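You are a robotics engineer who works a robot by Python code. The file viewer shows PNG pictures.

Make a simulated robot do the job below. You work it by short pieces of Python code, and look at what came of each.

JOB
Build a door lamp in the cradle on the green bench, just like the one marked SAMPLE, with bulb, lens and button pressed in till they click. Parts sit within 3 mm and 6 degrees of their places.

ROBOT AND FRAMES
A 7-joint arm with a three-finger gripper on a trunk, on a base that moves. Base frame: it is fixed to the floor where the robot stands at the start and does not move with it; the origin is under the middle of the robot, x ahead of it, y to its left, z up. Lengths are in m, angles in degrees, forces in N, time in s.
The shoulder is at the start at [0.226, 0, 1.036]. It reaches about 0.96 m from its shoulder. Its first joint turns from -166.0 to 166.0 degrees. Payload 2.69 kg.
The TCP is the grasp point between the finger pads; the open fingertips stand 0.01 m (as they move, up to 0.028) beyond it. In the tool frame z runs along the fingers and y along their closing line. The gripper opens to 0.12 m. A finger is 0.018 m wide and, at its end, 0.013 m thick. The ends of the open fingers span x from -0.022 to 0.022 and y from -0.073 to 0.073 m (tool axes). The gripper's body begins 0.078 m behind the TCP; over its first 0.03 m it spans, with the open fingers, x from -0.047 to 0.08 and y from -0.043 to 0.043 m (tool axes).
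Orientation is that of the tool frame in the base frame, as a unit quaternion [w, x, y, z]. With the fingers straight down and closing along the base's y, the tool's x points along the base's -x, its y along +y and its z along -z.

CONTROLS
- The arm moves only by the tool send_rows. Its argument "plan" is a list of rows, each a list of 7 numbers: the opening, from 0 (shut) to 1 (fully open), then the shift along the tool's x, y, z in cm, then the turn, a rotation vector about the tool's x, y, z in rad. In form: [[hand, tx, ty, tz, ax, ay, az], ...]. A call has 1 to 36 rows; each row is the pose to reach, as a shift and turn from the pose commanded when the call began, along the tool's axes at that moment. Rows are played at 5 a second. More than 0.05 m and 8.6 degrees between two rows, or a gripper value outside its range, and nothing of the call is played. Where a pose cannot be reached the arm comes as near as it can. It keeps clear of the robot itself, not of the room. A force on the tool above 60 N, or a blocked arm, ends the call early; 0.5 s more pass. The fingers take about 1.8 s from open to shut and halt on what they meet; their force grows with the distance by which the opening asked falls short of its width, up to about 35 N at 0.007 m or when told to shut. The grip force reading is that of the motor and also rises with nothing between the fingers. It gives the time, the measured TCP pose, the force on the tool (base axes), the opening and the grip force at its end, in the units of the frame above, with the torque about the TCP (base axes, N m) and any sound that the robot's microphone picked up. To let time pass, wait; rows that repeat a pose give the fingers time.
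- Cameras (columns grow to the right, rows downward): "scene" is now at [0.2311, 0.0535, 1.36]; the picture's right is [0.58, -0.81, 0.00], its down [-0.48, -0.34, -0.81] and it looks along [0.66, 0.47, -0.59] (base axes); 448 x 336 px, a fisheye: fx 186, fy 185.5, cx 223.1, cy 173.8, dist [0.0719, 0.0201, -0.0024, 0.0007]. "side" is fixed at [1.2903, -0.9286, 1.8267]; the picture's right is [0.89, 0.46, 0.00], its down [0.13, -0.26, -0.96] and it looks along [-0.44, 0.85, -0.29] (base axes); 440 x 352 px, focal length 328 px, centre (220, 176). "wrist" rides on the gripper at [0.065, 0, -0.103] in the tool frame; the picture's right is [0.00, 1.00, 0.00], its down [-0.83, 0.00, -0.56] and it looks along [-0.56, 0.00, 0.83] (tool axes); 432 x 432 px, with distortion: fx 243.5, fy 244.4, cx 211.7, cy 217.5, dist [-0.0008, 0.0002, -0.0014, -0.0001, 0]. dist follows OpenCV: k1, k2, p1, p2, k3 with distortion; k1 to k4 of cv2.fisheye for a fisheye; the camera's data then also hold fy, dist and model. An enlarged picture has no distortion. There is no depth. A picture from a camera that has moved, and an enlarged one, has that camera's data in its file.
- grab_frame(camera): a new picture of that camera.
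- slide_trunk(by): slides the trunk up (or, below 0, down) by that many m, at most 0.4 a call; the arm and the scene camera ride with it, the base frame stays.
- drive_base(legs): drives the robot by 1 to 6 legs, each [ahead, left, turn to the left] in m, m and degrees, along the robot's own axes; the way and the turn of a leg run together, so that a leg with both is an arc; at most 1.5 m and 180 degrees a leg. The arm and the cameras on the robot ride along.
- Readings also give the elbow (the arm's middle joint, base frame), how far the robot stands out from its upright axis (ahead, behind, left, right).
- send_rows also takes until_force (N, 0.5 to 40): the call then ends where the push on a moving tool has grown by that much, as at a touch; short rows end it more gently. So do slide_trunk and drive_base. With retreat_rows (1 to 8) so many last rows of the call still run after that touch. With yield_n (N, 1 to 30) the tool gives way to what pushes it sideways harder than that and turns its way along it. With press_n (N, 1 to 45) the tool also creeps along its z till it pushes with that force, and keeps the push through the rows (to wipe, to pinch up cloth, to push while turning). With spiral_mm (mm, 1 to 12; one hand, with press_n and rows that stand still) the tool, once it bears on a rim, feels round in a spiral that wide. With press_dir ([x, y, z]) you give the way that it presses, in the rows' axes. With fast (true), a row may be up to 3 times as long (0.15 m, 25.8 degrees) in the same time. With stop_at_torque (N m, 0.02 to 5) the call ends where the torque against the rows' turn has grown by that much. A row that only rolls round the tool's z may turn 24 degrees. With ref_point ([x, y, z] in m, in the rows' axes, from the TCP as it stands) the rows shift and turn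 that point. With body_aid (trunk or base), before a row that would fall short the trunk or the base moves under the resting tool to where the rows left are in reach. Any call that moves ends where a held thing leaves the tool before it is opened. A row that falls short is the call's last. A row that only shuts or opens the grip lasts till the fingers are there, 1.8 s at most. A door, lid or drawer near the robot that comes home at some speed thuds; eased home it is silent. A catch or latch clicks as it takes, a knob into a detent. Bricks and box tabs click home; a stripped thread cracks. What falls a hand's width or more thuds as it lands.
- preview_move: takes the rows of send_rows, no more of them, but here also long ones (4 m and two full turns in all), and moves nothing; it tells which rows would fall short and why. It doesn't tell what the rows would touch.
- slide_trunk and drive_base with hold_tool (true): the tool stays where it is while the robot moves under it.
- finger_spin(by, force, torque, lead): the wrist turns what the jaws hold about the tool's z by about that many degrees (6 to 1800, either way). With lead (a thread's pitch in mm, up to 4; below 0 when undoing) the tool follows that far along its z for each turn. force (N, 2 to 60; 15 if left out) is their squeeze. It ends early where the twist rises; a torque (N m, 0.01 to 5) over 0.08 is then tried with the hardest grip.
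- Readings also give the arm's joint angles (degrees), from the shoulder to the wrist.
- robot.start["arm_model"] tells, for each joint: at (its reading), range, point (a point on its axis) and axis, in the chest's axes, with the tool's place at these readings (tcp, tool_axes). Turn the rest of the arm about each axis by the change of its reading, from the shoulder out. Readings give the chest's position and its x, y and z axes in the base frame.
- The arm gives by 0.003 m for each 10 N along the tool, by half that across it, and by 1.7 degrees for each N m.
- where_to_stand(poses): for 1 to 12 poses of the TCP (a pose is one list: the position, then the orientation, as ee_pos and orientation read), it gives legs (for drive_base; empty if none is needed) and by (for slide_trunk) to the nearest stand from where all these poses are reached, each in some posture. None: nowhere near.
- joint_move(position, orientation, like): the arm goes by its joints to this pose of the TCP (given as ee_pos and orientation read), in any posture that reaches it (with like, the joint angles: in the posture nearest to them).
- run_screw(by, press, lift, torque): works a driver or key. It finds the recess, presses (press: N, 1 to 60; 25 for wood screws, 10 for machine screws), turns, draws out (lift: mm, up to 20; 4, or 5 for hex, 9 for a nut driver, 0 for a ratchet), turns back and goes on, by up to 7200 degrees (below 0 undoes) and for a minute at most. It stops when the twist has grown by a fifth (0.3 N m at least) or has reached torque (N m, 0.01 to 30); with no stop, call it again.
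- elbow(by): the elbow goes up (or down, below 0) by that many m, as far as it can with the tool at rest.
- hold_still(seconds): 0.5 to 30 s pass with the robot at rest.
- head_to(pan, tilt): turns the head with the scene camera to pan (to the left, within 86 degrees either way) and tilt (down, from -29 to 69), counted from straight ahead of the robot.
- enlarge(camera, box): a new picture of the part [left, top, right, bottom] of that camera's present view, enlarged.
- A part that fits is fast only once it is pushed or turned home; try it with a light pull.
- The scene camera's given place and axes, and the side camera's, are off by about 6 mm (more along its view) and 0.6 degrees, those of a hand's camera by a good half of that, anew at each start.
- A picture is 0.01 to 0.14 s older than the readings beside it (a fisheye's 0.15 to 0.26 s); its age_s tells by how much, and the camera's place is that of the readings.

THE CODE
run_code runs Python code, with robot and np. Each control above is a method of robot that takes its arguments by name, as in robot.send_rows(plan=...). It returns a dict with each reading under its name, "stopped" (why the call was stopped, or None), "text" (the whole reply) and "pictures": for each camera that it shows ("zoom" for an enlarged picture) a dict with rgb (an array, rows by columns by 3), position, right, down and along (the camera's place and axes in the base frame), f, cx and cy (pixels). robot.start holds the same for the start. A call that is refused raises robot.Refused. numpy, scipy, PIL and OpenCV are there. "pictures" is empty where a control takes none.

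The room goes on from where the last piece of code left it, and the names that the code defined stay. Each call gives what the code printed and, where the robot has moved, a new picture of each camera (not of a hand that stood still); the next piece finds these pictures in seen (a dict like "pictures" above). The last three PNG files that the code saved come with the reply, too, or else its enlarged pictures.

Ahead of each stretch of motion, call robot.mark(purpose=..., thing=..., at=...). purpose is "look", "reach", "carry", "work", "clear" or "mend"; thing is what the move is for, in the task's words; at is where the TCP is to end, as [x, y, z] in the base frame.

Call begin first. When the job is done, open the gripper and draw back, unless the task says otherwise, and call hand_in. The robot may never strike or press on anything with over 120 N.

Request:
begin()

```text
The code runs in /workdir/runs/start0.
time: 0.0
ee_pos: [0.4558, -0.2173, 1.072]
orientation: [0.001, -0.001, 1.0, -0.001]
ft_force: [0.4, 0.2, 0.1]
ft_torque: [-0.01, 0.0, 0.02]
gripper_width: 0.12
grip_force: 0.1
joint angles: [-20.6, 105.4, 51.7, 120.9, -125.3, -112.1, -112.8]
elbow: [0.5543, 0.0927, 1.1533]
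trunk travel left (down, up): [-0.613, 0.0]
robot x, y, heading: [-0.0016, -0.0019, 0.1]
stands out: [0.63, 0.306, 0.306, 0.306]
chest position: [0.1263, -0.0005, 1.0356]
chest axes: [[1.0, 0.0, 0.0], [0.0, 1.0, 0.0], [0.0, 0.0, 1.0]]
head pan, tilt: [35.5, 36.1]
at 0 s; pictures: scene, wrist, side
```

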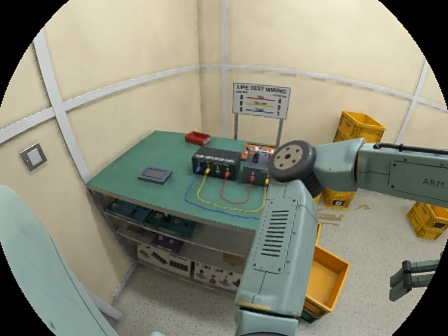

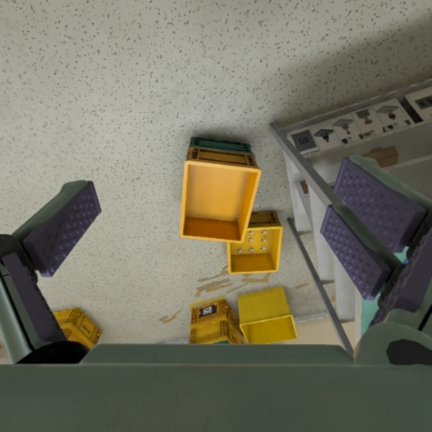

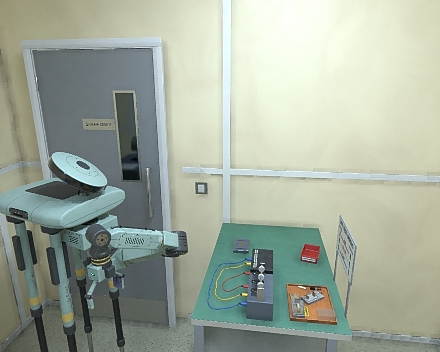

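```python
print(robot.start.keys())
print(robot.start["text"])
print(robot.start["arm_model"])
from PIL import Image
r=robot.enlarge(camera="side", box=[270,265,350,329])
print(r["text"]); print({k:v for k,v in r["pictures"]["zoom"].items() if k!='rgb'}, r["pictures"]["zoom"]["rgb"].shape)
r2=robot.enlarge(camera="side", box=[185,210,365,352])
r3=robot.enlarge(camera="scene", box=[180,70,320,220])
```

```text
dict_keys(['stopped', 'text', 'time', 'ee_pos', 'orientation', 'ft_force', 'ft_torque', 'gripper_width', 'grip_force', 'joint angles', 'elbow', 'trunk travel left (down, up)', 'robot x, y, heading', 'stands out', 'chest position', 'chest axes', 'head pan, tilt', 'pictures', 'arm_model'])
time: 0.0
ee_pos: [0.4558, -0.2173, 1.072]
orientation: [0.001, -0.001, 1.0, -0.001]
ft_force: [0.4, 0.2, 0.1]
ft_torque: [-0.01, 0.0, 0.02]
gripper_width: 0.12
grip_force: 0.1
joint angles: [-20.6, 105.4, 51.7, 120.9, -125.3, -112.1, -112.8]
elbow: [0.5543, 0.0927, 1.1533]
trunk travel left (down, up): [-0.613, 0.0]
robot x, y, heading: [-0.0016, -0.0019, 0.1]
stands out: [0.63, 0.306, 0.306, 0.306]
chest position: [0.1263, -0.0005, 1.0356]
chest axes: [[1.0, 0.0, 0.0], [0.0, 1.0, 0.0], [0.0, 0.0, 1.0]]
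head pan, tilt: [35.5, 36.1]
{'at': [-20.63, 105.39, 51.66, 120.9, -125.28, -112.13, -112.83], 'range': [[-164.0, 164.0], [-66.0, 124.0], [-147.0, 147.0], [2.0, 147.0], [-164.0, 164.0], [-115.0, 115.0], [-172.0, 172.0]], 'point': [[0.1, 0.0, 0.1], [0.1, 0.0, 0.0], [0.1975, 0.0367, 0.0287], [0.4291, 0.0944, 0.1167], [0.4174, -0.0081, 0.1789], [0.3296, -0.2172, 0.2712], [0.3296, -0.2172, 0.2012]], 'axis': [[0.0, 0.0, -1.0], [0.3524, -0.9359, 0.0], [0.9023, 0.3397, 0.2654], [0.4134, -0.5072, -0.7562], [-0.3585, -0.8541, 0.3769], [-0.9221, 0.3871, 0.0001], [-0.0001, -0.0001, -1.0]], 'slides': [False, False, False, False, False, False, False], 'tcp': [0.3296, -0.2172, 0.0358], 'tool_axes': [[-1.0, -0.001, 0.0001], [-0.001, 1.0, -0.0001], [-0.0001, -0.0001, -1.0]]}
5.50 times; it has an f, cx and cy of its own
{'position': array([ 1.2903, -0.9286,  1.8267]), 'right': array([0.8896, 0.4568, 0.    ]), 'down': array([ 0.1344, -0.2617, -0.9557]), 'along': array([-0.4366,  0.8502, -0.2942]), 'f': 1802.7, 'cx': -275.0, 'cy': -489.5, 'age_s': 0.071} (352, 440, 3)
at 0 s; pictures: 002_zoom.png, 003_zoom.png, 004_zoom.png
```

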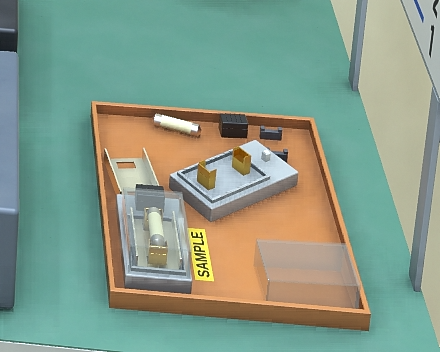

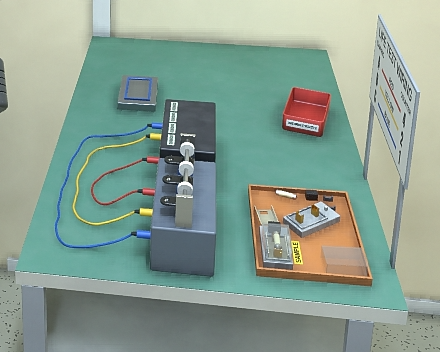

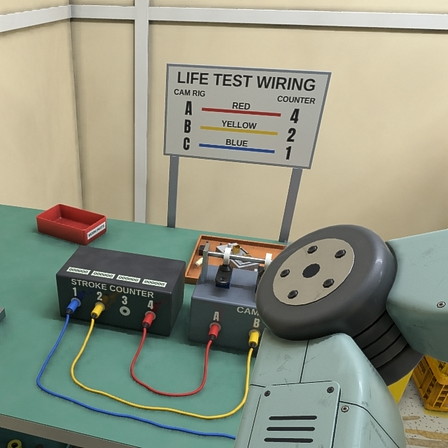

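```python
import cv2
def zoom(cam, box, name=None, scale=2):
    r=robot.enlarge(camera=cam, box=box)
    p=r["pictures"]["zoom"]
    if name:
        im=Image.fromarray(p["rgb"]); im=im.resize((im.width*scale,im.height*scale),Image.LANCZOS); im.save(name)
    return p
zs1=zoom("side",[283,280,333,320],"a.png")
zs2=zoom("side",[222,230,262,262],"b.png")
zc1=zoom("scene",[130,155,185,195],"c.png")
for z in (zs1,zs2,zc1): print({k:v for k,v in z.items() if k!='rgb'}, z['rgb'].shape)
print({k:v for k,v in robot.start['pictures']['scene'].items() if k!='rgb'})
print({k:v for k,v in robot.start['pictures']['wrist'].items() if k!='rgb'})
```

```text
{'position': array([ 1.2903, -0.9286,  1.8267]), 'right': array([0.8896, 0.4568, 0.    ]), 'down': array([ 0.1344, -0.2617, -0.9557]), 'along': array([-0.4366,  0.8502, -0.2942]), 'f': 2884.3, 'cx': -554.4, 'cy': -915.2, 'age_s': 0.071} (352, 440, 3)
{'position': array([ 1.2903, -0.9286,  1.8267]), 'right': array([0.8896, 0.4568, 0.    ]), 'down': array([ 0.1344, -0.2617, -0.9557]), 'along': array([-0.4366,  0.8502, -0.2942]), 'f': 3605.3, 'cx': -22.0, 'cy': -594.0, 'age_s': 0.071} (352, 440, 3)
{'position': array([0.2311, 0.0535, 1.36  ]), 'right': array([ 0.5803, -0.8144,  0.    ]), 'down': array([-0.4794, -0.3416, -0.8083]), 'along': array([ 0.6583,  0.4691, -0.5887]), 'f': 1358.1, 'cx': 728.8, 'cy': 214.4, 'age_s': 0.202} (448, 448, 3)
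{'position': array([0.2311, 0.0535, 1.36  ]), 'right': array([ 0.5803, -0.8144,  0.    ]), 'down': array([-0.4794, -0.3416, -0.8083]), 'along': array([ 0.6583,  0.4691, -0.5887]), 'f': 186.0, 'cx': 223.1, 'cy': 173.8, 'fy': 185.5, 'dist': array([ 0.0719,  0.0201, -0.0024,  0.0007]), 'model': 'fisheye', 'age_s': 0.202}
{'position': array([ 0.3911, -0.2192,  1.1759]), 'right': array([-4.4e-03,  1.0e+00, -3.0e-04]), 'down': array([0.8314, 0.0039, 0.5556]), 'along': array([ 0.5556,  0.0022, -0.8314]), 'f': 243.5, 'cx': 211.7, 'cy': 217.5, 'fy': 244.4, 'dist': array([-0.0008,  0.0002, -0.0014, -0.0001,  0.    ]), 'model': 'radial', 'age_s': 0.047}
at 0 s; pictures: a.png, b.png, c.png
```

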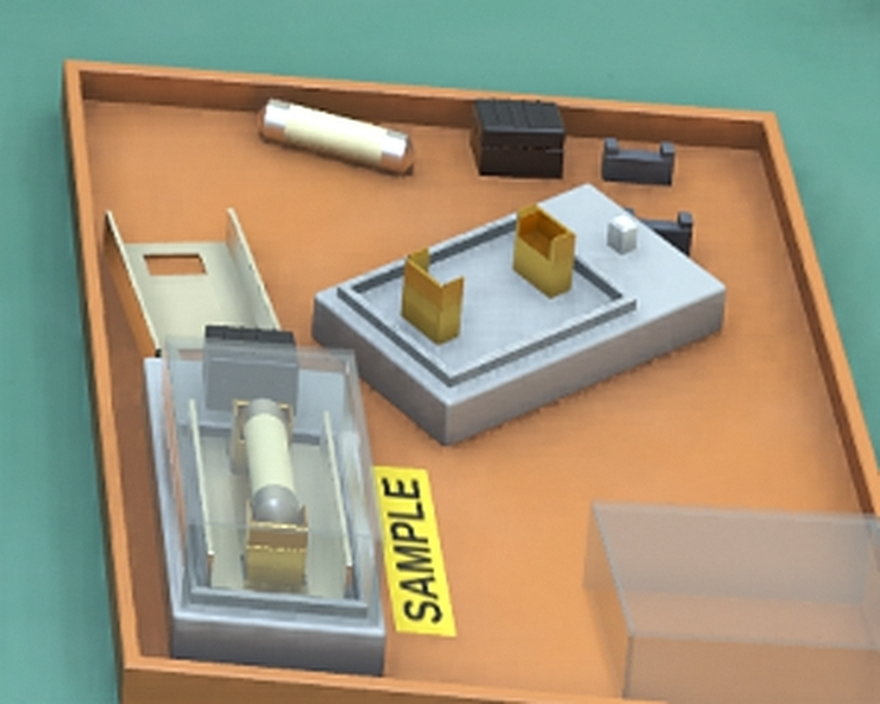

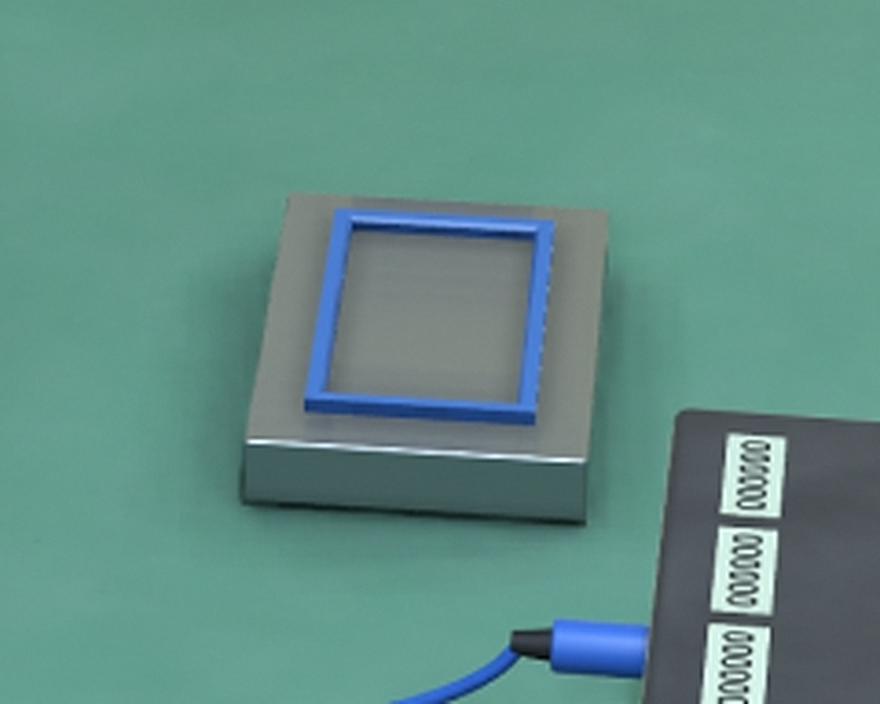

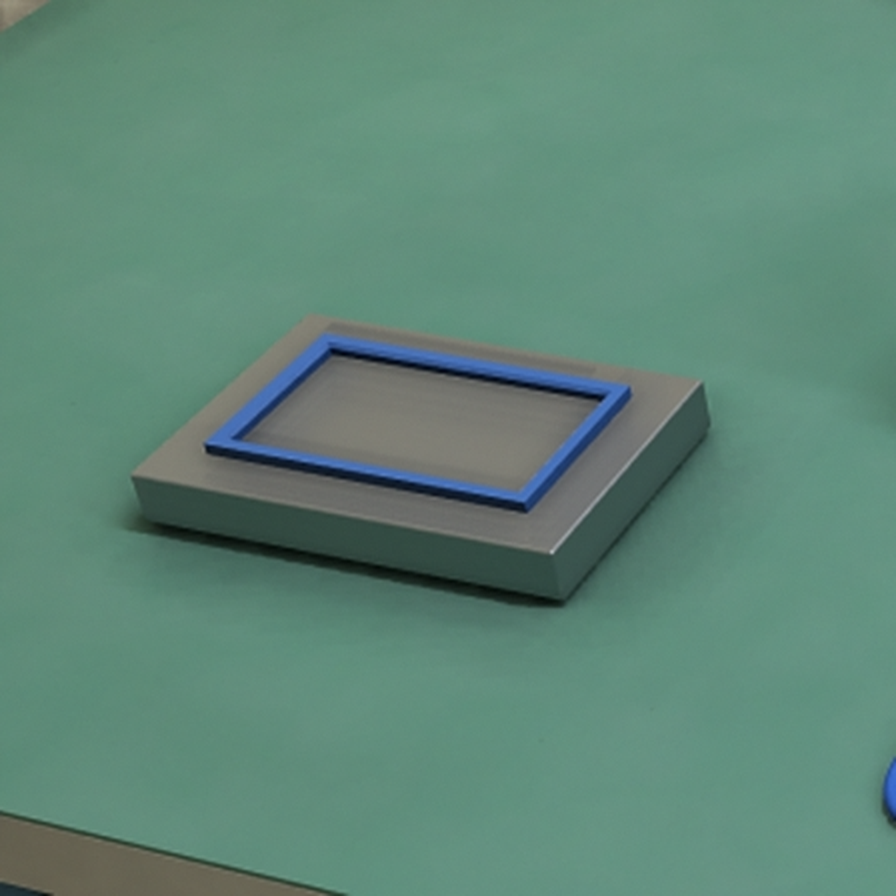

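```python
from scipy.spatial.transform import Rotation as Rot
np.set_printoptions(precision=4, suppress=True, linewidth=150)
def ray(p,u,v):
    K=np.array([[p['f'],0,p['cx']],[0,p.get('fy',p['f']),p['cy']],[0,0,1.]])
    pt=np.array([[[u,v]]],dtype=np.float64)
    if p.get('model')=='fisheye':
        x,y=cv2.fisheye.undistortPoints(pt,K,np.array(p['dist']))[0,0]
    elif p.get('model')=='radial':
        x,y=cv2.undistortPoints(pt,K,np.array(p['dist']))[0,0]
    else:
        x,y=(u-p['cx'])/p['f'],(v-p['cy'])/p.get('fy',p['f'])
    d=x*np.array(p['right'])+y*np.array(p['down'])+np.array(p['along'])
    return np.array(p['position']),d/np.linalg.norm(d)
def proj(p,X):
    X=np.atleast_2d(X)-np.array(p['position'])
    c=np.stack([X@p['right'],X@p['down'],X@p['along']],1)
    K=np.array([[p['f'],0,p['cx']],[0,p.get('fy',p['f']),p['cy']],[0,0,1.]])
    if p.get('model')=='fisheye':
        return cv2.fisheye.projectPoints(c[None],np.zeros(3),np.zeros(3),K,np.array(p['dist']))[0][0]
    d=np.array(p['dist']) if p.get('model')=='radial' else np.zeros(5)
    return cv2.projectPoints(c,np.zeros(3),np.zeros(3),K,d)[0][:,0]
def tri(rays):
    A=np.zeros((3,3));b=np.zeros(3)
    for o,d in rays:
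        M=np.eye(3)-np.outer(d,d);A+=M;b+=M@o
    X=np.linalg.solve(A,b)
    return X,[round(float(np.linalg.norm(np.cross(X-o,d))),4) for o,d in rays]
def onz(p,u,v,z):
    o,d=ray(p,u,v);return o+d*(z-o[2])/d[2]
# cradle rim outer corners
for a,b in [((305,402),(526,500)),((537,410),(632,386)),((555,221),(329,335)),((335,209),(205,443)),((246,440),(553,553)),((586,459),(704,380)),((608,210),(311,314)),((289,194),(132,477)),((242,502),(564,600))]:
    print(tri([ray(zs2,a[0]/2,a[1]/2),ray(zc1,b[0]/2,b[1]/2)]))
```

```text
(array([0.5905, 0.6458, 0.8607]), [0.0085, 0.0085])
(array([0.6483, 0.6663, 0.8618]), [0.0074, 0.0074])
(array([0.6108, 0.7681, 0.8611]), [0.0081, 0.0081])
(array([0.5524, 0.7486, 0.8604]), [0.0087, 0.0087])
(array([0.5823, 0.6256, 0.8563]), [0.0075, 0.0075])
(array([0.6671, 0.6551, 0.8578]), [0.0075, 0.0075])
(array([0.6183, 0.7894, 0.8566]), [0.0085, 0.0085])
(array([0.533 , 0.7599, 0.8548]), [0.0084, 0.0084])
(array([0.5819, 0.6253, 0.8383]), [0.008, 0.008])
at 0 s; pictures: none, as the robot has not moved
```

```python
S=robot.start['pictures']['side'];C=robot.start['pictures']['scene'];W=robot.start['pictures']['wrist']
p2=r2['pictures']['zoom'];p1=r['pictures']['zoom'];p3=r3['pictures']['zoom']
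zb=0.838
print('bench',[onz(p2,*uv,zb) for uv in [(15,270),(407,310),(326,50),(92,37)]])
print('bench scene',[onz(C,*uv,zb) for uv in [(86,184),(156,130)]])
print('tray',[onz(p1,*uv,zb+0.02) for uv in [(92,101),(316,118),(370,314),(109,291)]])
for n,uv in dict(bulb=(336,136),button=(520,140),blk1=(638,165),blk2=(665,232),housing=(520,300),refl=(190,290),sample=(265,500),lens=(740,600)).items():
    print(n,onz(zs1,uv[0]/2,uv[1]/2,zb+0.012))
print('rig',[onz(p2,*uv,zb) for uv in [(151,268),(214,276)]])
print('sign posts',[onz(p2,*uv,zb) for uv in [(393,266),(366,178)]])
print('sign top',tri([ray(p2,378,15),ray(p3,167,64)]),tri([ray(p2,417,84),ray(p3,331,72)]))
print('counter top',tri([ray(p2,165,99),ray(p3,68,245)]))
print('floor crates', [onz(W,*uv,0.3) for uv in [(184,161),(260,169),(243,241),(180,237)]])
print('bench from wrist',[onz(W,*uv,0.0) for uv in [(272,124),(290,219)]])
zoom("side",[225,235,295,330],"a.png")
zoom("scene",[60,100,448,336],"b.png")
zoom("side",[0,120,230,352],"c.png");
```

```text
bench [array([0.6541, 0.0415, 0.838 ]), array([1.2712, 0.2551, 0.838 ]), array([0.9627, 1.1619, 0.838 ]), array([0.3507, 0.9411, 0.838 ])]
bench scene [array([0.3373, 0.9871, 0.838 ]), array([0.9805, 1.2134, 0.838 ])]
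tray [array([0.953 , 0.4393, 0.858 ]), array([1.1336, 0.5046, 0.858 ]), array([1.2117, 0.2779, 0.858 ]), array([1.0318, 0.2128, 0.858 ])]
bulb [1.0257 0.4505 0.85  ]
button [1.0708 0.4717 0.85  ]
blk1 [1.1016 0.4752 0.85  ]
blk2 [1.1137 0.4493 0.85  ]
housing [1.0854 0.4033 0.85  ]
refl [1.0075 0.3679 0.85  ]
sample [1.0456 0.2965 0.85  ]
lens [1.1573 0.3137 0.85  ]
rig [array([0.8626, 0.1541, 0.838 ]), array([0.9666, 0.1856, 0.838 ])]
sign posts [array([1.2376, 0.3523, 0.838 ]), array([1.1547, 0.5984, 0.838 ])]
sign top (array([1.1382, 0.6262, 1.1954]), [0.0071, 0.0071]) (array([1.2373, 0.3342, 1.2021]), [0.0001, 0.0001])
counter top (array([0.7377, 0.543 , 0.9687]), [0.026, 0.026])
floor crates [array([ 0.7234, -0.3218,  0.3   ]), array([ 0.7538, -0.0334,  0.3   ]), array([ 1.1061, -0.0715,  0.3   ]), array([ 1.084 , -0.3613,  0.3   ])]
bench from wrist [array([0.6581, 0.0604, 0.    ]), array([1.1855, 0.2407, 0.    ])]
at 0 s; pictures: a.png, b.png, c.png
```

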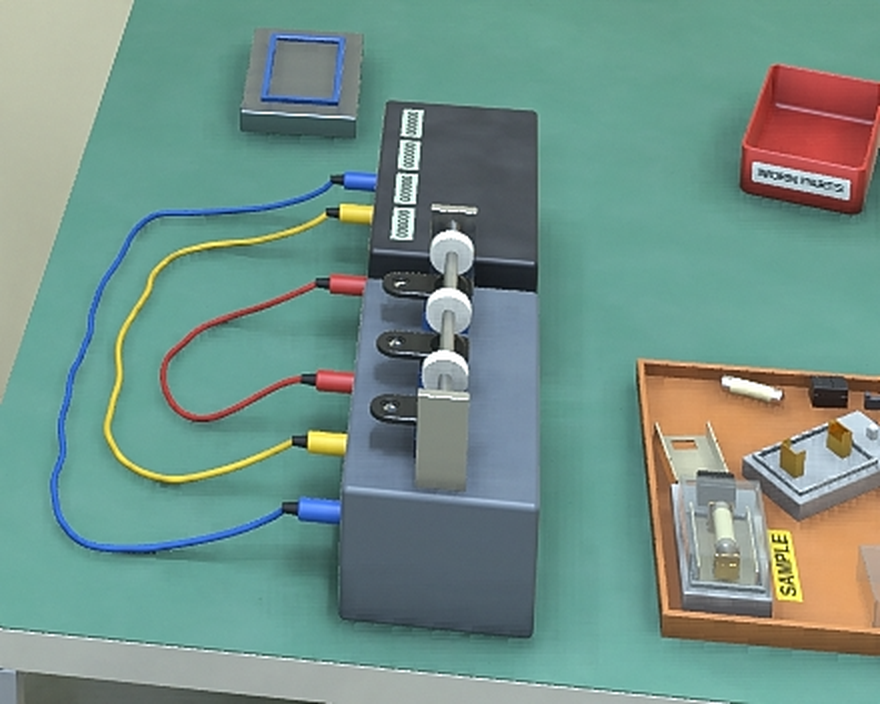

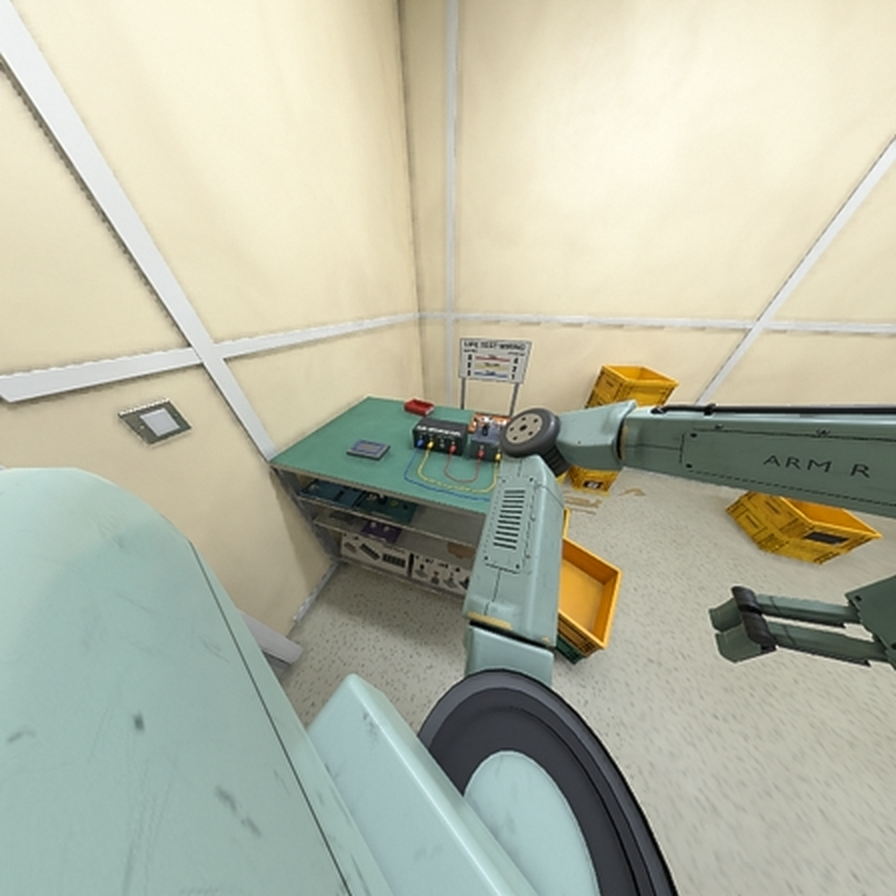

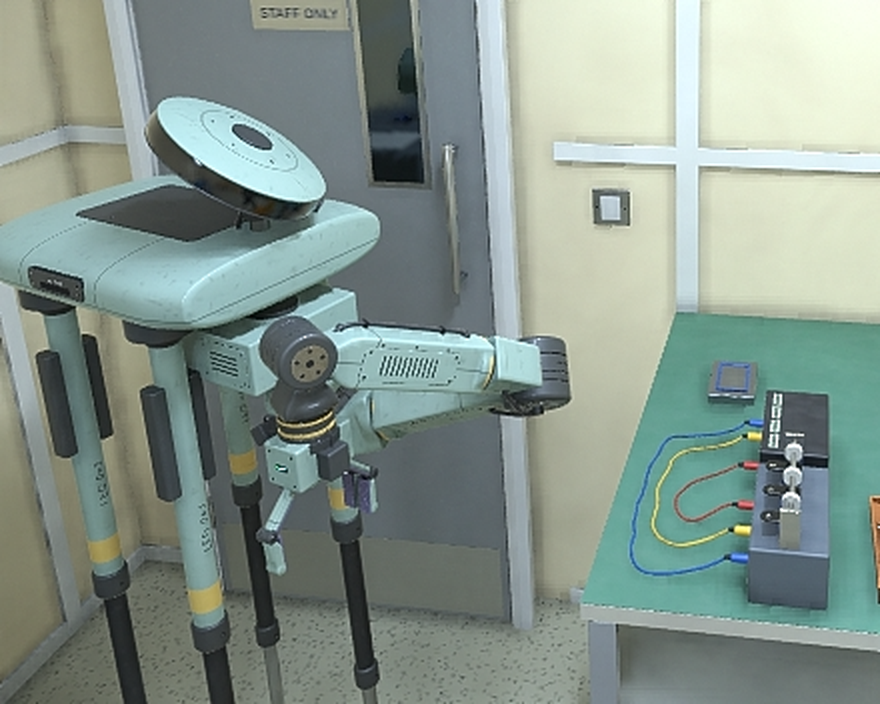

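```python
za=zoom("scene",[80,150,260,330],"a.png")
zb_=zoom("wrist",[250,60,432,360],"b.png")
zc=zoom("scene",[235,135,285,185],"c.png")
```

```text
at 0 s; pictures: a.png, b.png, c.png
```

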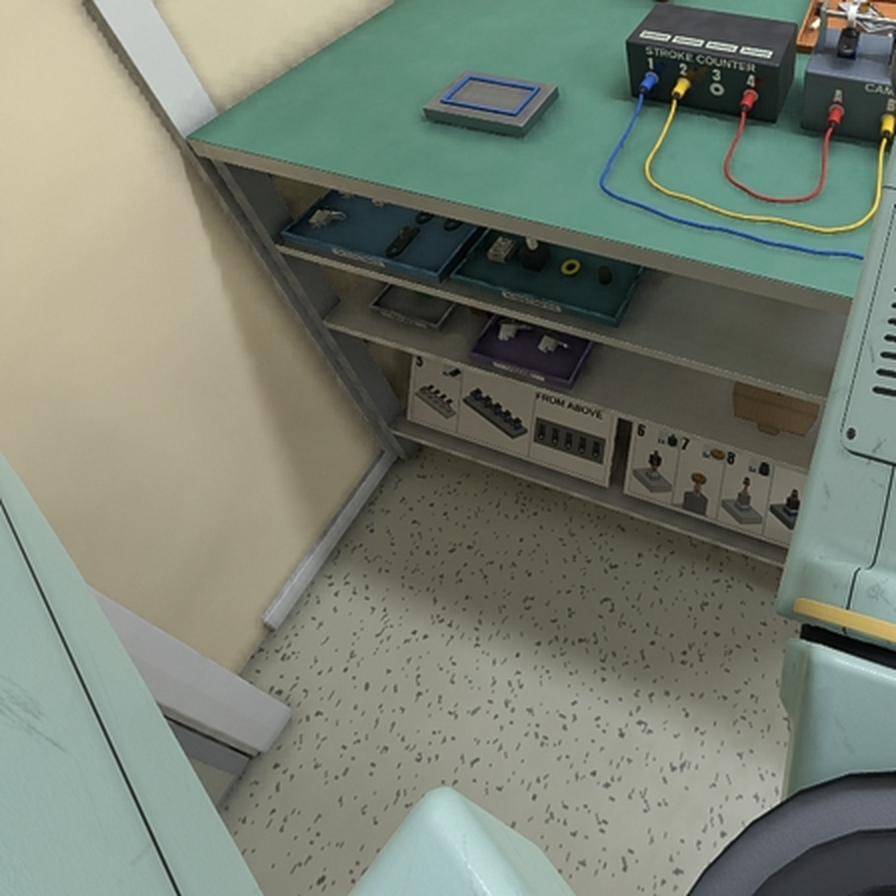

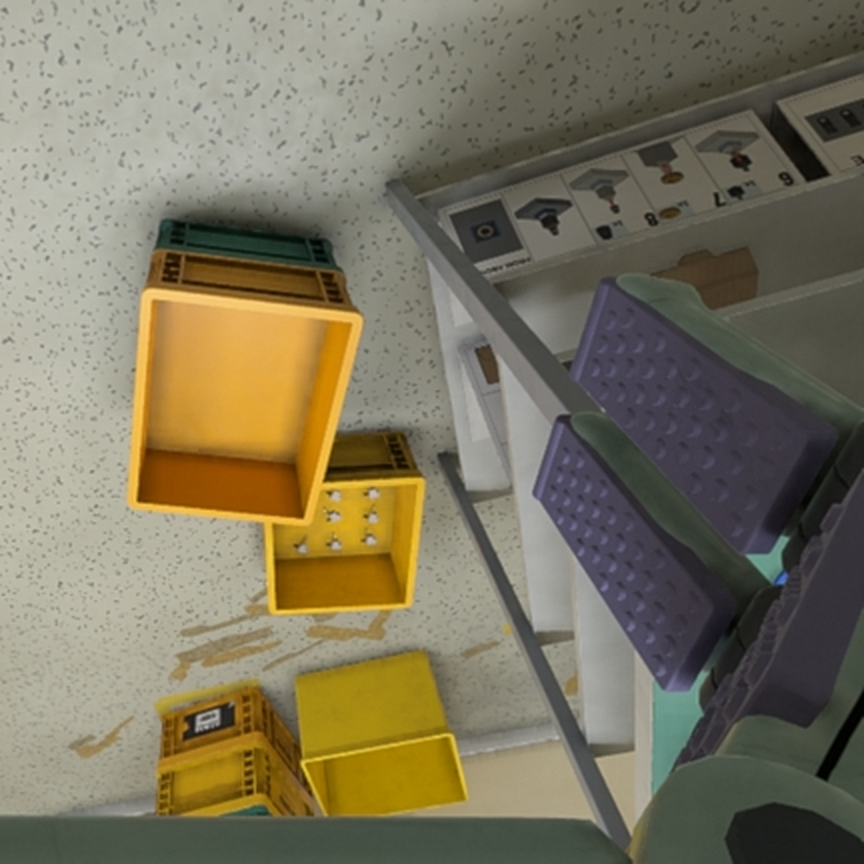

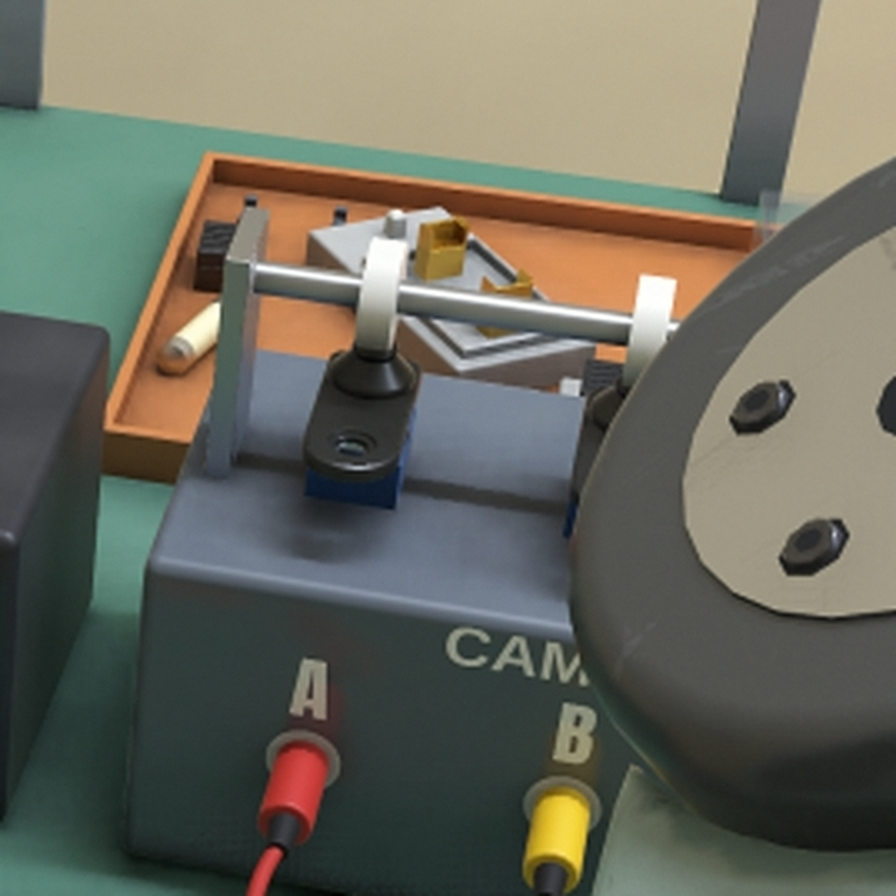

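```python
zr=zoom("side",[225,235,295,330])
print('rig post top',tri([ray(zr,454/2,208/2),ray(zc,247/2,236/2)]))
print('tray corner',tri([ray(zs1,772/2,113/2),ray(zc,207/2,153/2)]), tri([ray(zs1,65/2,61/2),ray(zc,100/2,436/2)]))
print('peg',tri([ray(zs1,622/2,222/2),ray(zc,395/2,214/2)]))
for z in (0.83,0.838,0.85):
    e1=onz(za,187/2,138/2,z);e2=onz(za,852/2,296/2,z);print(z,e1,e2,np.degrees(np.arctan2(*(e2-e1)[[0,1]]*[1,-1])))
print('leg',onz(za,405/2,460/2,0),onz(zb_,388/2,185/2,0))
def Rdown(yaw):
    # tool down; yaw=0: tool x along -X, y along +Y
    return Rot.from_euler('z',yaw,degrees=True)*Rot.from_quat([0,1,0,0])
def q_of(R):
    x,y,z,w=R.as_quat();return [w,x,y,z]
def R_of(q):
    return Rot.from_quat([q[1],q[2],q[3],q[0]])
poses=[list(p)+q_of(Rdown(y)) for p,y in [((1.157,0.32,0.86),19),((1.10,0.48,0.85),19),((0.6,0.71,0.87),109),((1.157,0.32,1.0),19),((0.6,0.71,1.0),109)]]
print(robot.where_to_stand(poses=poses))
```

```text
rig post top (array([0.8519, 0.3589, 0.9928]), [0.0061, 0.0061])
tray corner (array([1.131 , 0.516 , 0.8569]), [0.0061, 0.0061]) (array([0.9516, 0.4516, 0.8548]), [0.0052, 0.0052])
peg (array([1.1064, 0.4324, 0.8687]), [0.0062, 0.0062])
0.83 [0.3383 1.0002 0.83  ] [0.619  0.1871 0.83  ] 19.04455635561538
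0.838 [0.3367 0.9859 0.838 ] [0.6131 0.1851 0.838 ] 19.044556355615388
0.85 [0.3342 0.9645 0.85  ] [0.6043 0.1821 0.85  ] 19.04455635561538
leg [0.3426 0.9542 0.    ] [0.6607 0.0512 0.    ]
{'stopped': None, 'text': 'legs: None\nby: None', 'legs': None, 'by': None, 'pictures': {}}
at 0 s; pictures: scene, wrist, side, 014_zoom.png
```

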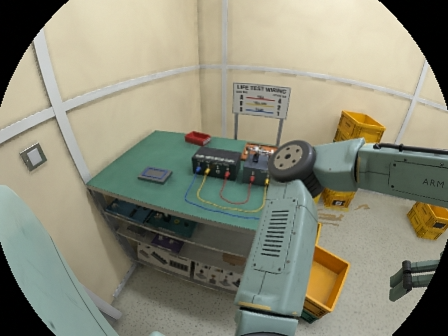

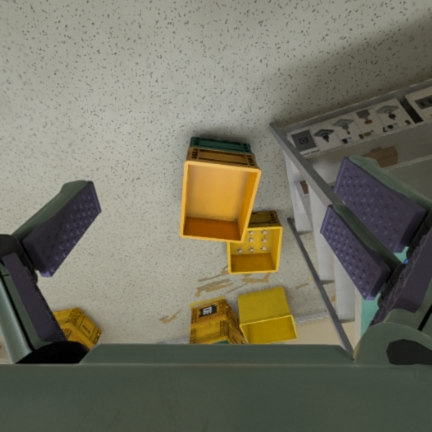

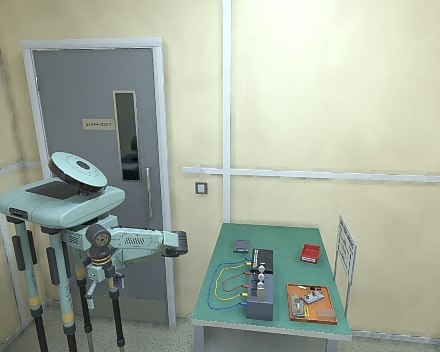

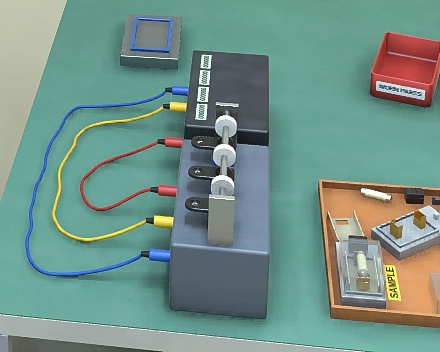

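```python
AM=robot.start['arm_model']
q0=np.array(AM['at']);PT=np.array(AM['point']);AX=np.array(AM['axis']);AX/=np.linalg.norm(AX,axis=1)[:,None];RG=np.array(AM['range'])
def fk(q):
    R=np.eye(3);t=np.zeros(3);pts=[];axs=[]
    for i in range(7):
        pts.append(R@PT[i]+t);axs.append(R@AX[i])
        Ri=Rot.from_rotvec(AX[i]*np.radians(q[i]-q0[i])).as_matrix()
        t=t+R@(PT[i]-Ri@PT[i]);R=R@Ri
    return R@np.array(AM['tcp'])+t, R@np.array(AM['tool_axes']).T, np.array(pts), np.array(axs)
print(fk(np.zeros(7)))
TH=np.radians(19.04);U=np.array([np.cos(TH),np.sin(TH),0]);V=np.array([-np.sin(TH),np.cos(TH),0]);O=np.array([0.654,0.05,0])
def uv(X): X=np.array(X)-O;return np.array([X@U,X@V,X[2]])
def xyz(u,v,z): return O+u*U+v*V+np.array([0,0,z])
for n,p in dict(bulb=(1.024,.462,.85),button=(1.068,.483,.85),blk1=(1.10,.487,.85),housing=(1.083,.415,.85),refl=(1.005,.38,.85),sample=(1.043,.308,.85),lens=(1.155,.325,.85),cradle=(.6,.707,.86),rigpost=(0.8519,0.3589,0.9928),sign1=(1.2376,.364,.84),sign2=(1.1547,.61,.84),rig=(.8626,.166,.84),rig2=(.9666,.197,.84)).items(): print(n,uv(p))
for ps in ([((1.157,0.32,0.86),19),((1.10,0.48,0.85),19),((0.6,0.71,0.87),109)],[((1.157,0.32,0.86),19)],[((1.083,0.415,0.86),19),((0.6,0.71,0.87),109)]):
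    print(robot.where_to_stand(poses=[list(p)+q_of(Rdown(y)) for p,y in ps])['text'])
```

```text
(array([ 0.1   , -0.0001, -0.9554]), array([[-1.    , -0.0001, -0.    ],
       [-0.0001,  1.    ,  0.    ],
       [ 0.    ,  0.    , -1.    ]]), array([[ 0.1   ,  0.    ,  0.1   ],
       [ 0.1   ,  0.    ,  0.    ],
       [ 0.1   , -0.    , -0.1081],
       [ 0.1353,  0.0001, -0.36  ],
       [ 0.1   , -0.0001, -0.4752],
       [ 0.1   , -0.0001, -0.72  ],
       [ 0.1   , -0.0001, -0.79  ]]), array([[ 0.    ,  0.    , -1.    ],
       [ 0.0001, -1.    ,  0.    ],
       [ 0.    , -0.    , -1.    ],
       [ 0.0001, -1.    ,  0.    ],
       [ 0.0001, -0.    , -1.    ],
       [ 0.0001, -1.    ,  0.    ],
       [-0.    ,  0.    , -1.    ]]))
bulb [0.4842 0.2688 0.85  ]
button [0.5326 0.2743 0.85  ]
blk1 [0.5642 0.2676 0.85  ]
housing [0.5246 0.2051 0.85  ]
refl [0.4395 0.1974 0.85  ]
sample [0.4519 0.117  0.85  ]
lens [0.5633 0.0965 0.85  ]
cradle [0.1633 0.6387 0.86  ]
rigpost [0.2878 0.2274 0.9928]
sign1 [0.6541 0.1064 0.84  ]
sign2 [0.656 0.366 0.84 ]
rig [0.235  0.0416 0.84  ]
rig2 [0.3435 0.037  0.84  ]
legs: [[0.3, 0.075, 0.0], [0.0, 0.0, 15.0]]
by: 0.0
legs: [[0.3, 0.075, 0.0]]
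by: 0.0
legs: [[0.225, 0.3, 0.0]]
by: 0.0
at 0 s; pictures: scene, wrist, side
```

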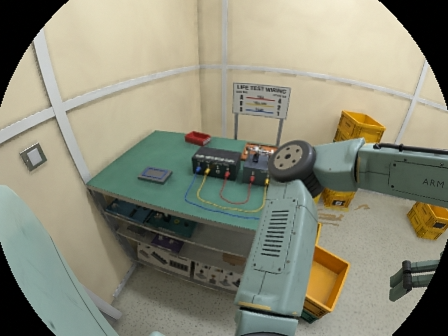

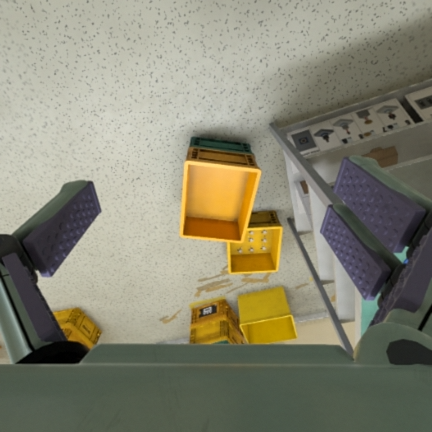

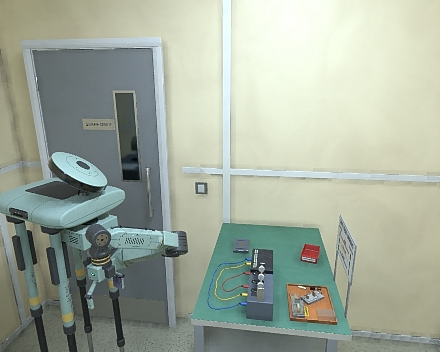

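```python
tgt=xyz(-0.335,0.25,0)
d=tgt[:2]-np.array([-0.0016,-0.0019]);th=np.radians(19.04-0.1)
c,s=np.cos(-th/2),np.sin(-th/2)
al=np.array([[c,-s],[s,c]])@d/(np.sin(th/2)/(th/2))
end=tgt+0.457*U-0.216*V+np.array([0,0,1.072])
robot.mark(purpose="reach",thing="lamp parts on the green bench",at=list(map(float,end)))
st=robot.drive_base(legs=[[float(al[0]),float(al[1]),float(np.degrees(th))]])
print(tgt,st['text'])
```

```text
[0.2558 0.177  0.    ] time: 2.4
ee_pos: [0.7595, 0.121, 1.0716]
orientation: [-0.001, -0.167, 0.986, 0.0]
ft_force: [0.7, -0.4, 1.9]
ft_torque: [-0.03, -0.06, 0.01]
gripper_width: 0.12
grip_force: 0.1
joint angles: [-20.6, 105.4, 51.7, 120.9, -125.3, -112.1, -112.8]
elbow: [0.7489, 0.4505, 1.1537]
trunk travel left (down, up): [-0.613, 0.0]
robot x, y, heading: [0.2552, 0.1793, 19.0]
stands out: [0.63, 0.306, 0.306, 0.306]
chest position: [0.3755, 0.2189, 1.0361]
chest axes: [[0.9448, 0.3276, -0.0001], [-0.3276, 0.9448, -0.0001], [0.0, 0.0002, 1.0]]
head pan, tilt: [35.5, 36.1]
at 2 s; pictures: scene, wrist, side
```

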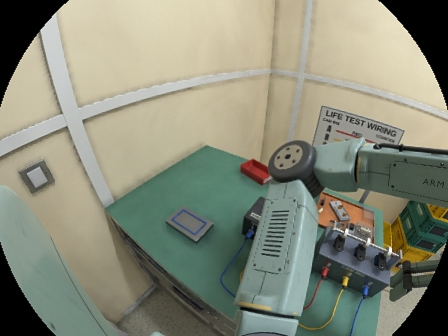

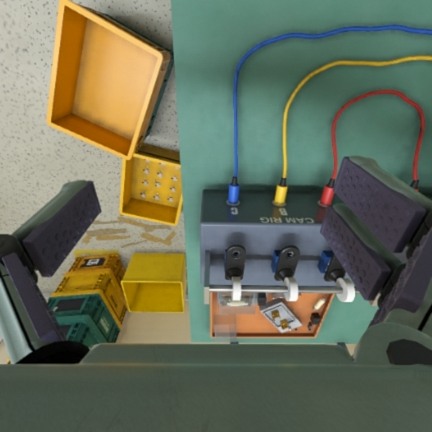

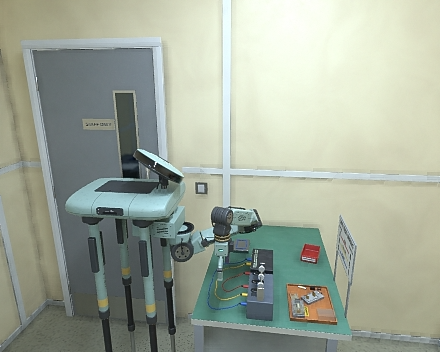

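```python
P1=dict(seen)
c2t=zoom("scene",[314,188,380,250],"a.png")
c2c=zoom("scene",[160,195,220,255],"b.png")
w1=zoom("wrist",[205,240,345,380],"c.png")
```

```text
at 2 s; pictures: a.png, b.png, c.png
```

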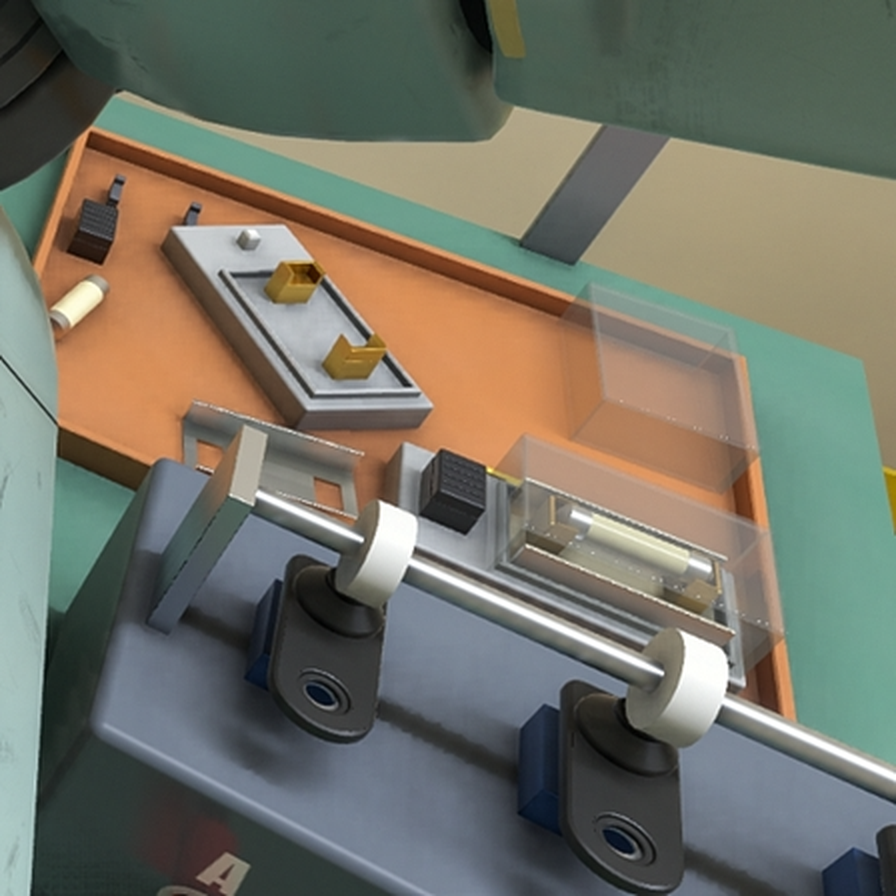

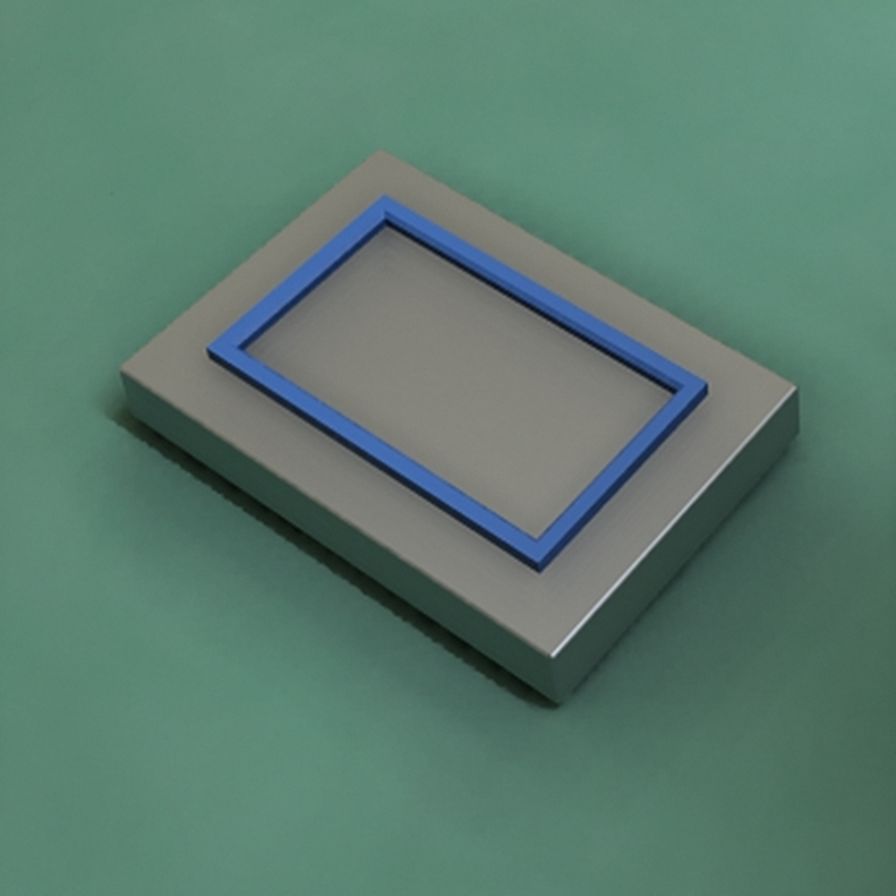

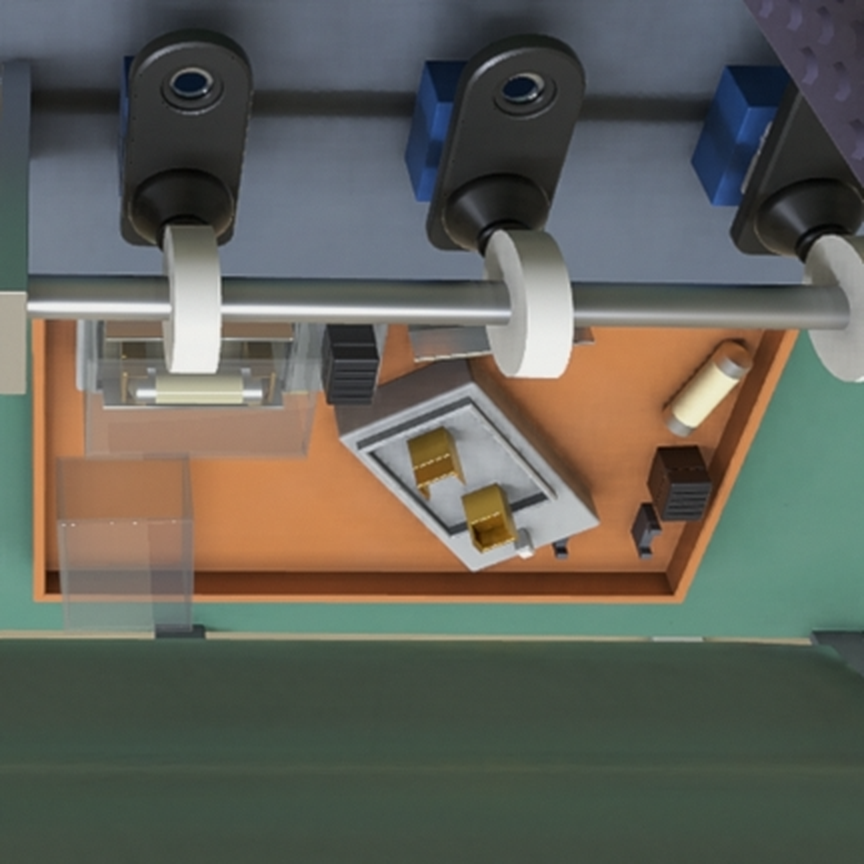

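```python
def T(*obs):
    X,res=tri([ray(p,u/2,v/2) for p,(u,v) in obs]);return uv(X),res
# housing top corners
for a,b,c in [((177,227),(598,523),(588,183)),((286,225),(473,571),(725,286)),((432,407),(340,439),(447,403)),((306,410),(472,383),(315,294))]:
    print(T((c2t,a),(w1,b)),T((c2t,a),(zs1,c)),T((w1,b),(zs1,c)))
print('tray',T((c2t,(88,128)),(w1,(683,602))),T((c2t,(88,128)),(zc,(207,153))),T((c2t,(746,357)),(w1,(34,602))))
for a,b in [((385,196),(329,335)),((708,384),(632,386)),((540,563),(526,500)),((207,348),(205,443)),((552,657),(553,553)),((562,706),(564,600))]:
    print(T((c2c,a),(zc1,b)))
c2s=zoom("scene",[340,215,376,245],"a.png")
s2s=zoom("side",[286,294,312,320],"b.png")
```

```text
(array([0.5462, 0.2345, 0.8633]), [0.0003, 0.0003]) (array([0.5461, 0.2334, 0.8612]), [0.0023, 0.0023]) (array([0.5453, 0.2334, 0.8615]), [0.0021, 0.0021])
(array([0.5779, 0.1957, 0.8618]), [0.0003, 0.0003]) (array([0.5756, 0.1951, 0.8607]), [0.0022, 0.0022]) (array([0.5746, 0.1937, 0.862 ]), [0.0022, 0.0022])
(array([0.5012, 0.1379, 0.8608]), [0.0004, 0.0004]) (array([0.4986, 0.1377, 0.8603]), [0.0018, 0.0018]) (array([0.498 , 0.1363, 0.8617]), [0.0018, 0.0018])
(array([0.4706, 0.1775, 0.8613]), [0.0004, 0.0004]) (array([0.4695, 0.1769, 0.8598]), [0.0016, 0.0016]) (array([0.4691, 0.1762, 0.8609]), [0.0018, 0.0018])
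tray (array([0.5978, 0.2782, 0.8611]), [0.0009, 0.0009]) (array([0.5629, 0.2806, 0.8837]), [0.0014, 0.0014]) (array([0.6108, 0.0346, 0.8553]), [0.0004, 0.0004])
(array([0.177 , 0.6774, 0.8834]), [0.0014, 0.0014])
(array([0.1779, 0.5709, 0.8848]), [0.0017, 0.0017])
(array([0.1181, 0.5697, 0.8854]), [0.002, 0.002])
(array([0.1166, 0.6768, 0.8841]), [0.0019, 0.0019])
(array([0.1051, 0.5546, 0.8795]), [0.0017, 0.0017])
(array([0.1043, 0.5536, 0.8631]), [0.0022, 0.0022])
at 2 s; pictures: a.png, b.png
```

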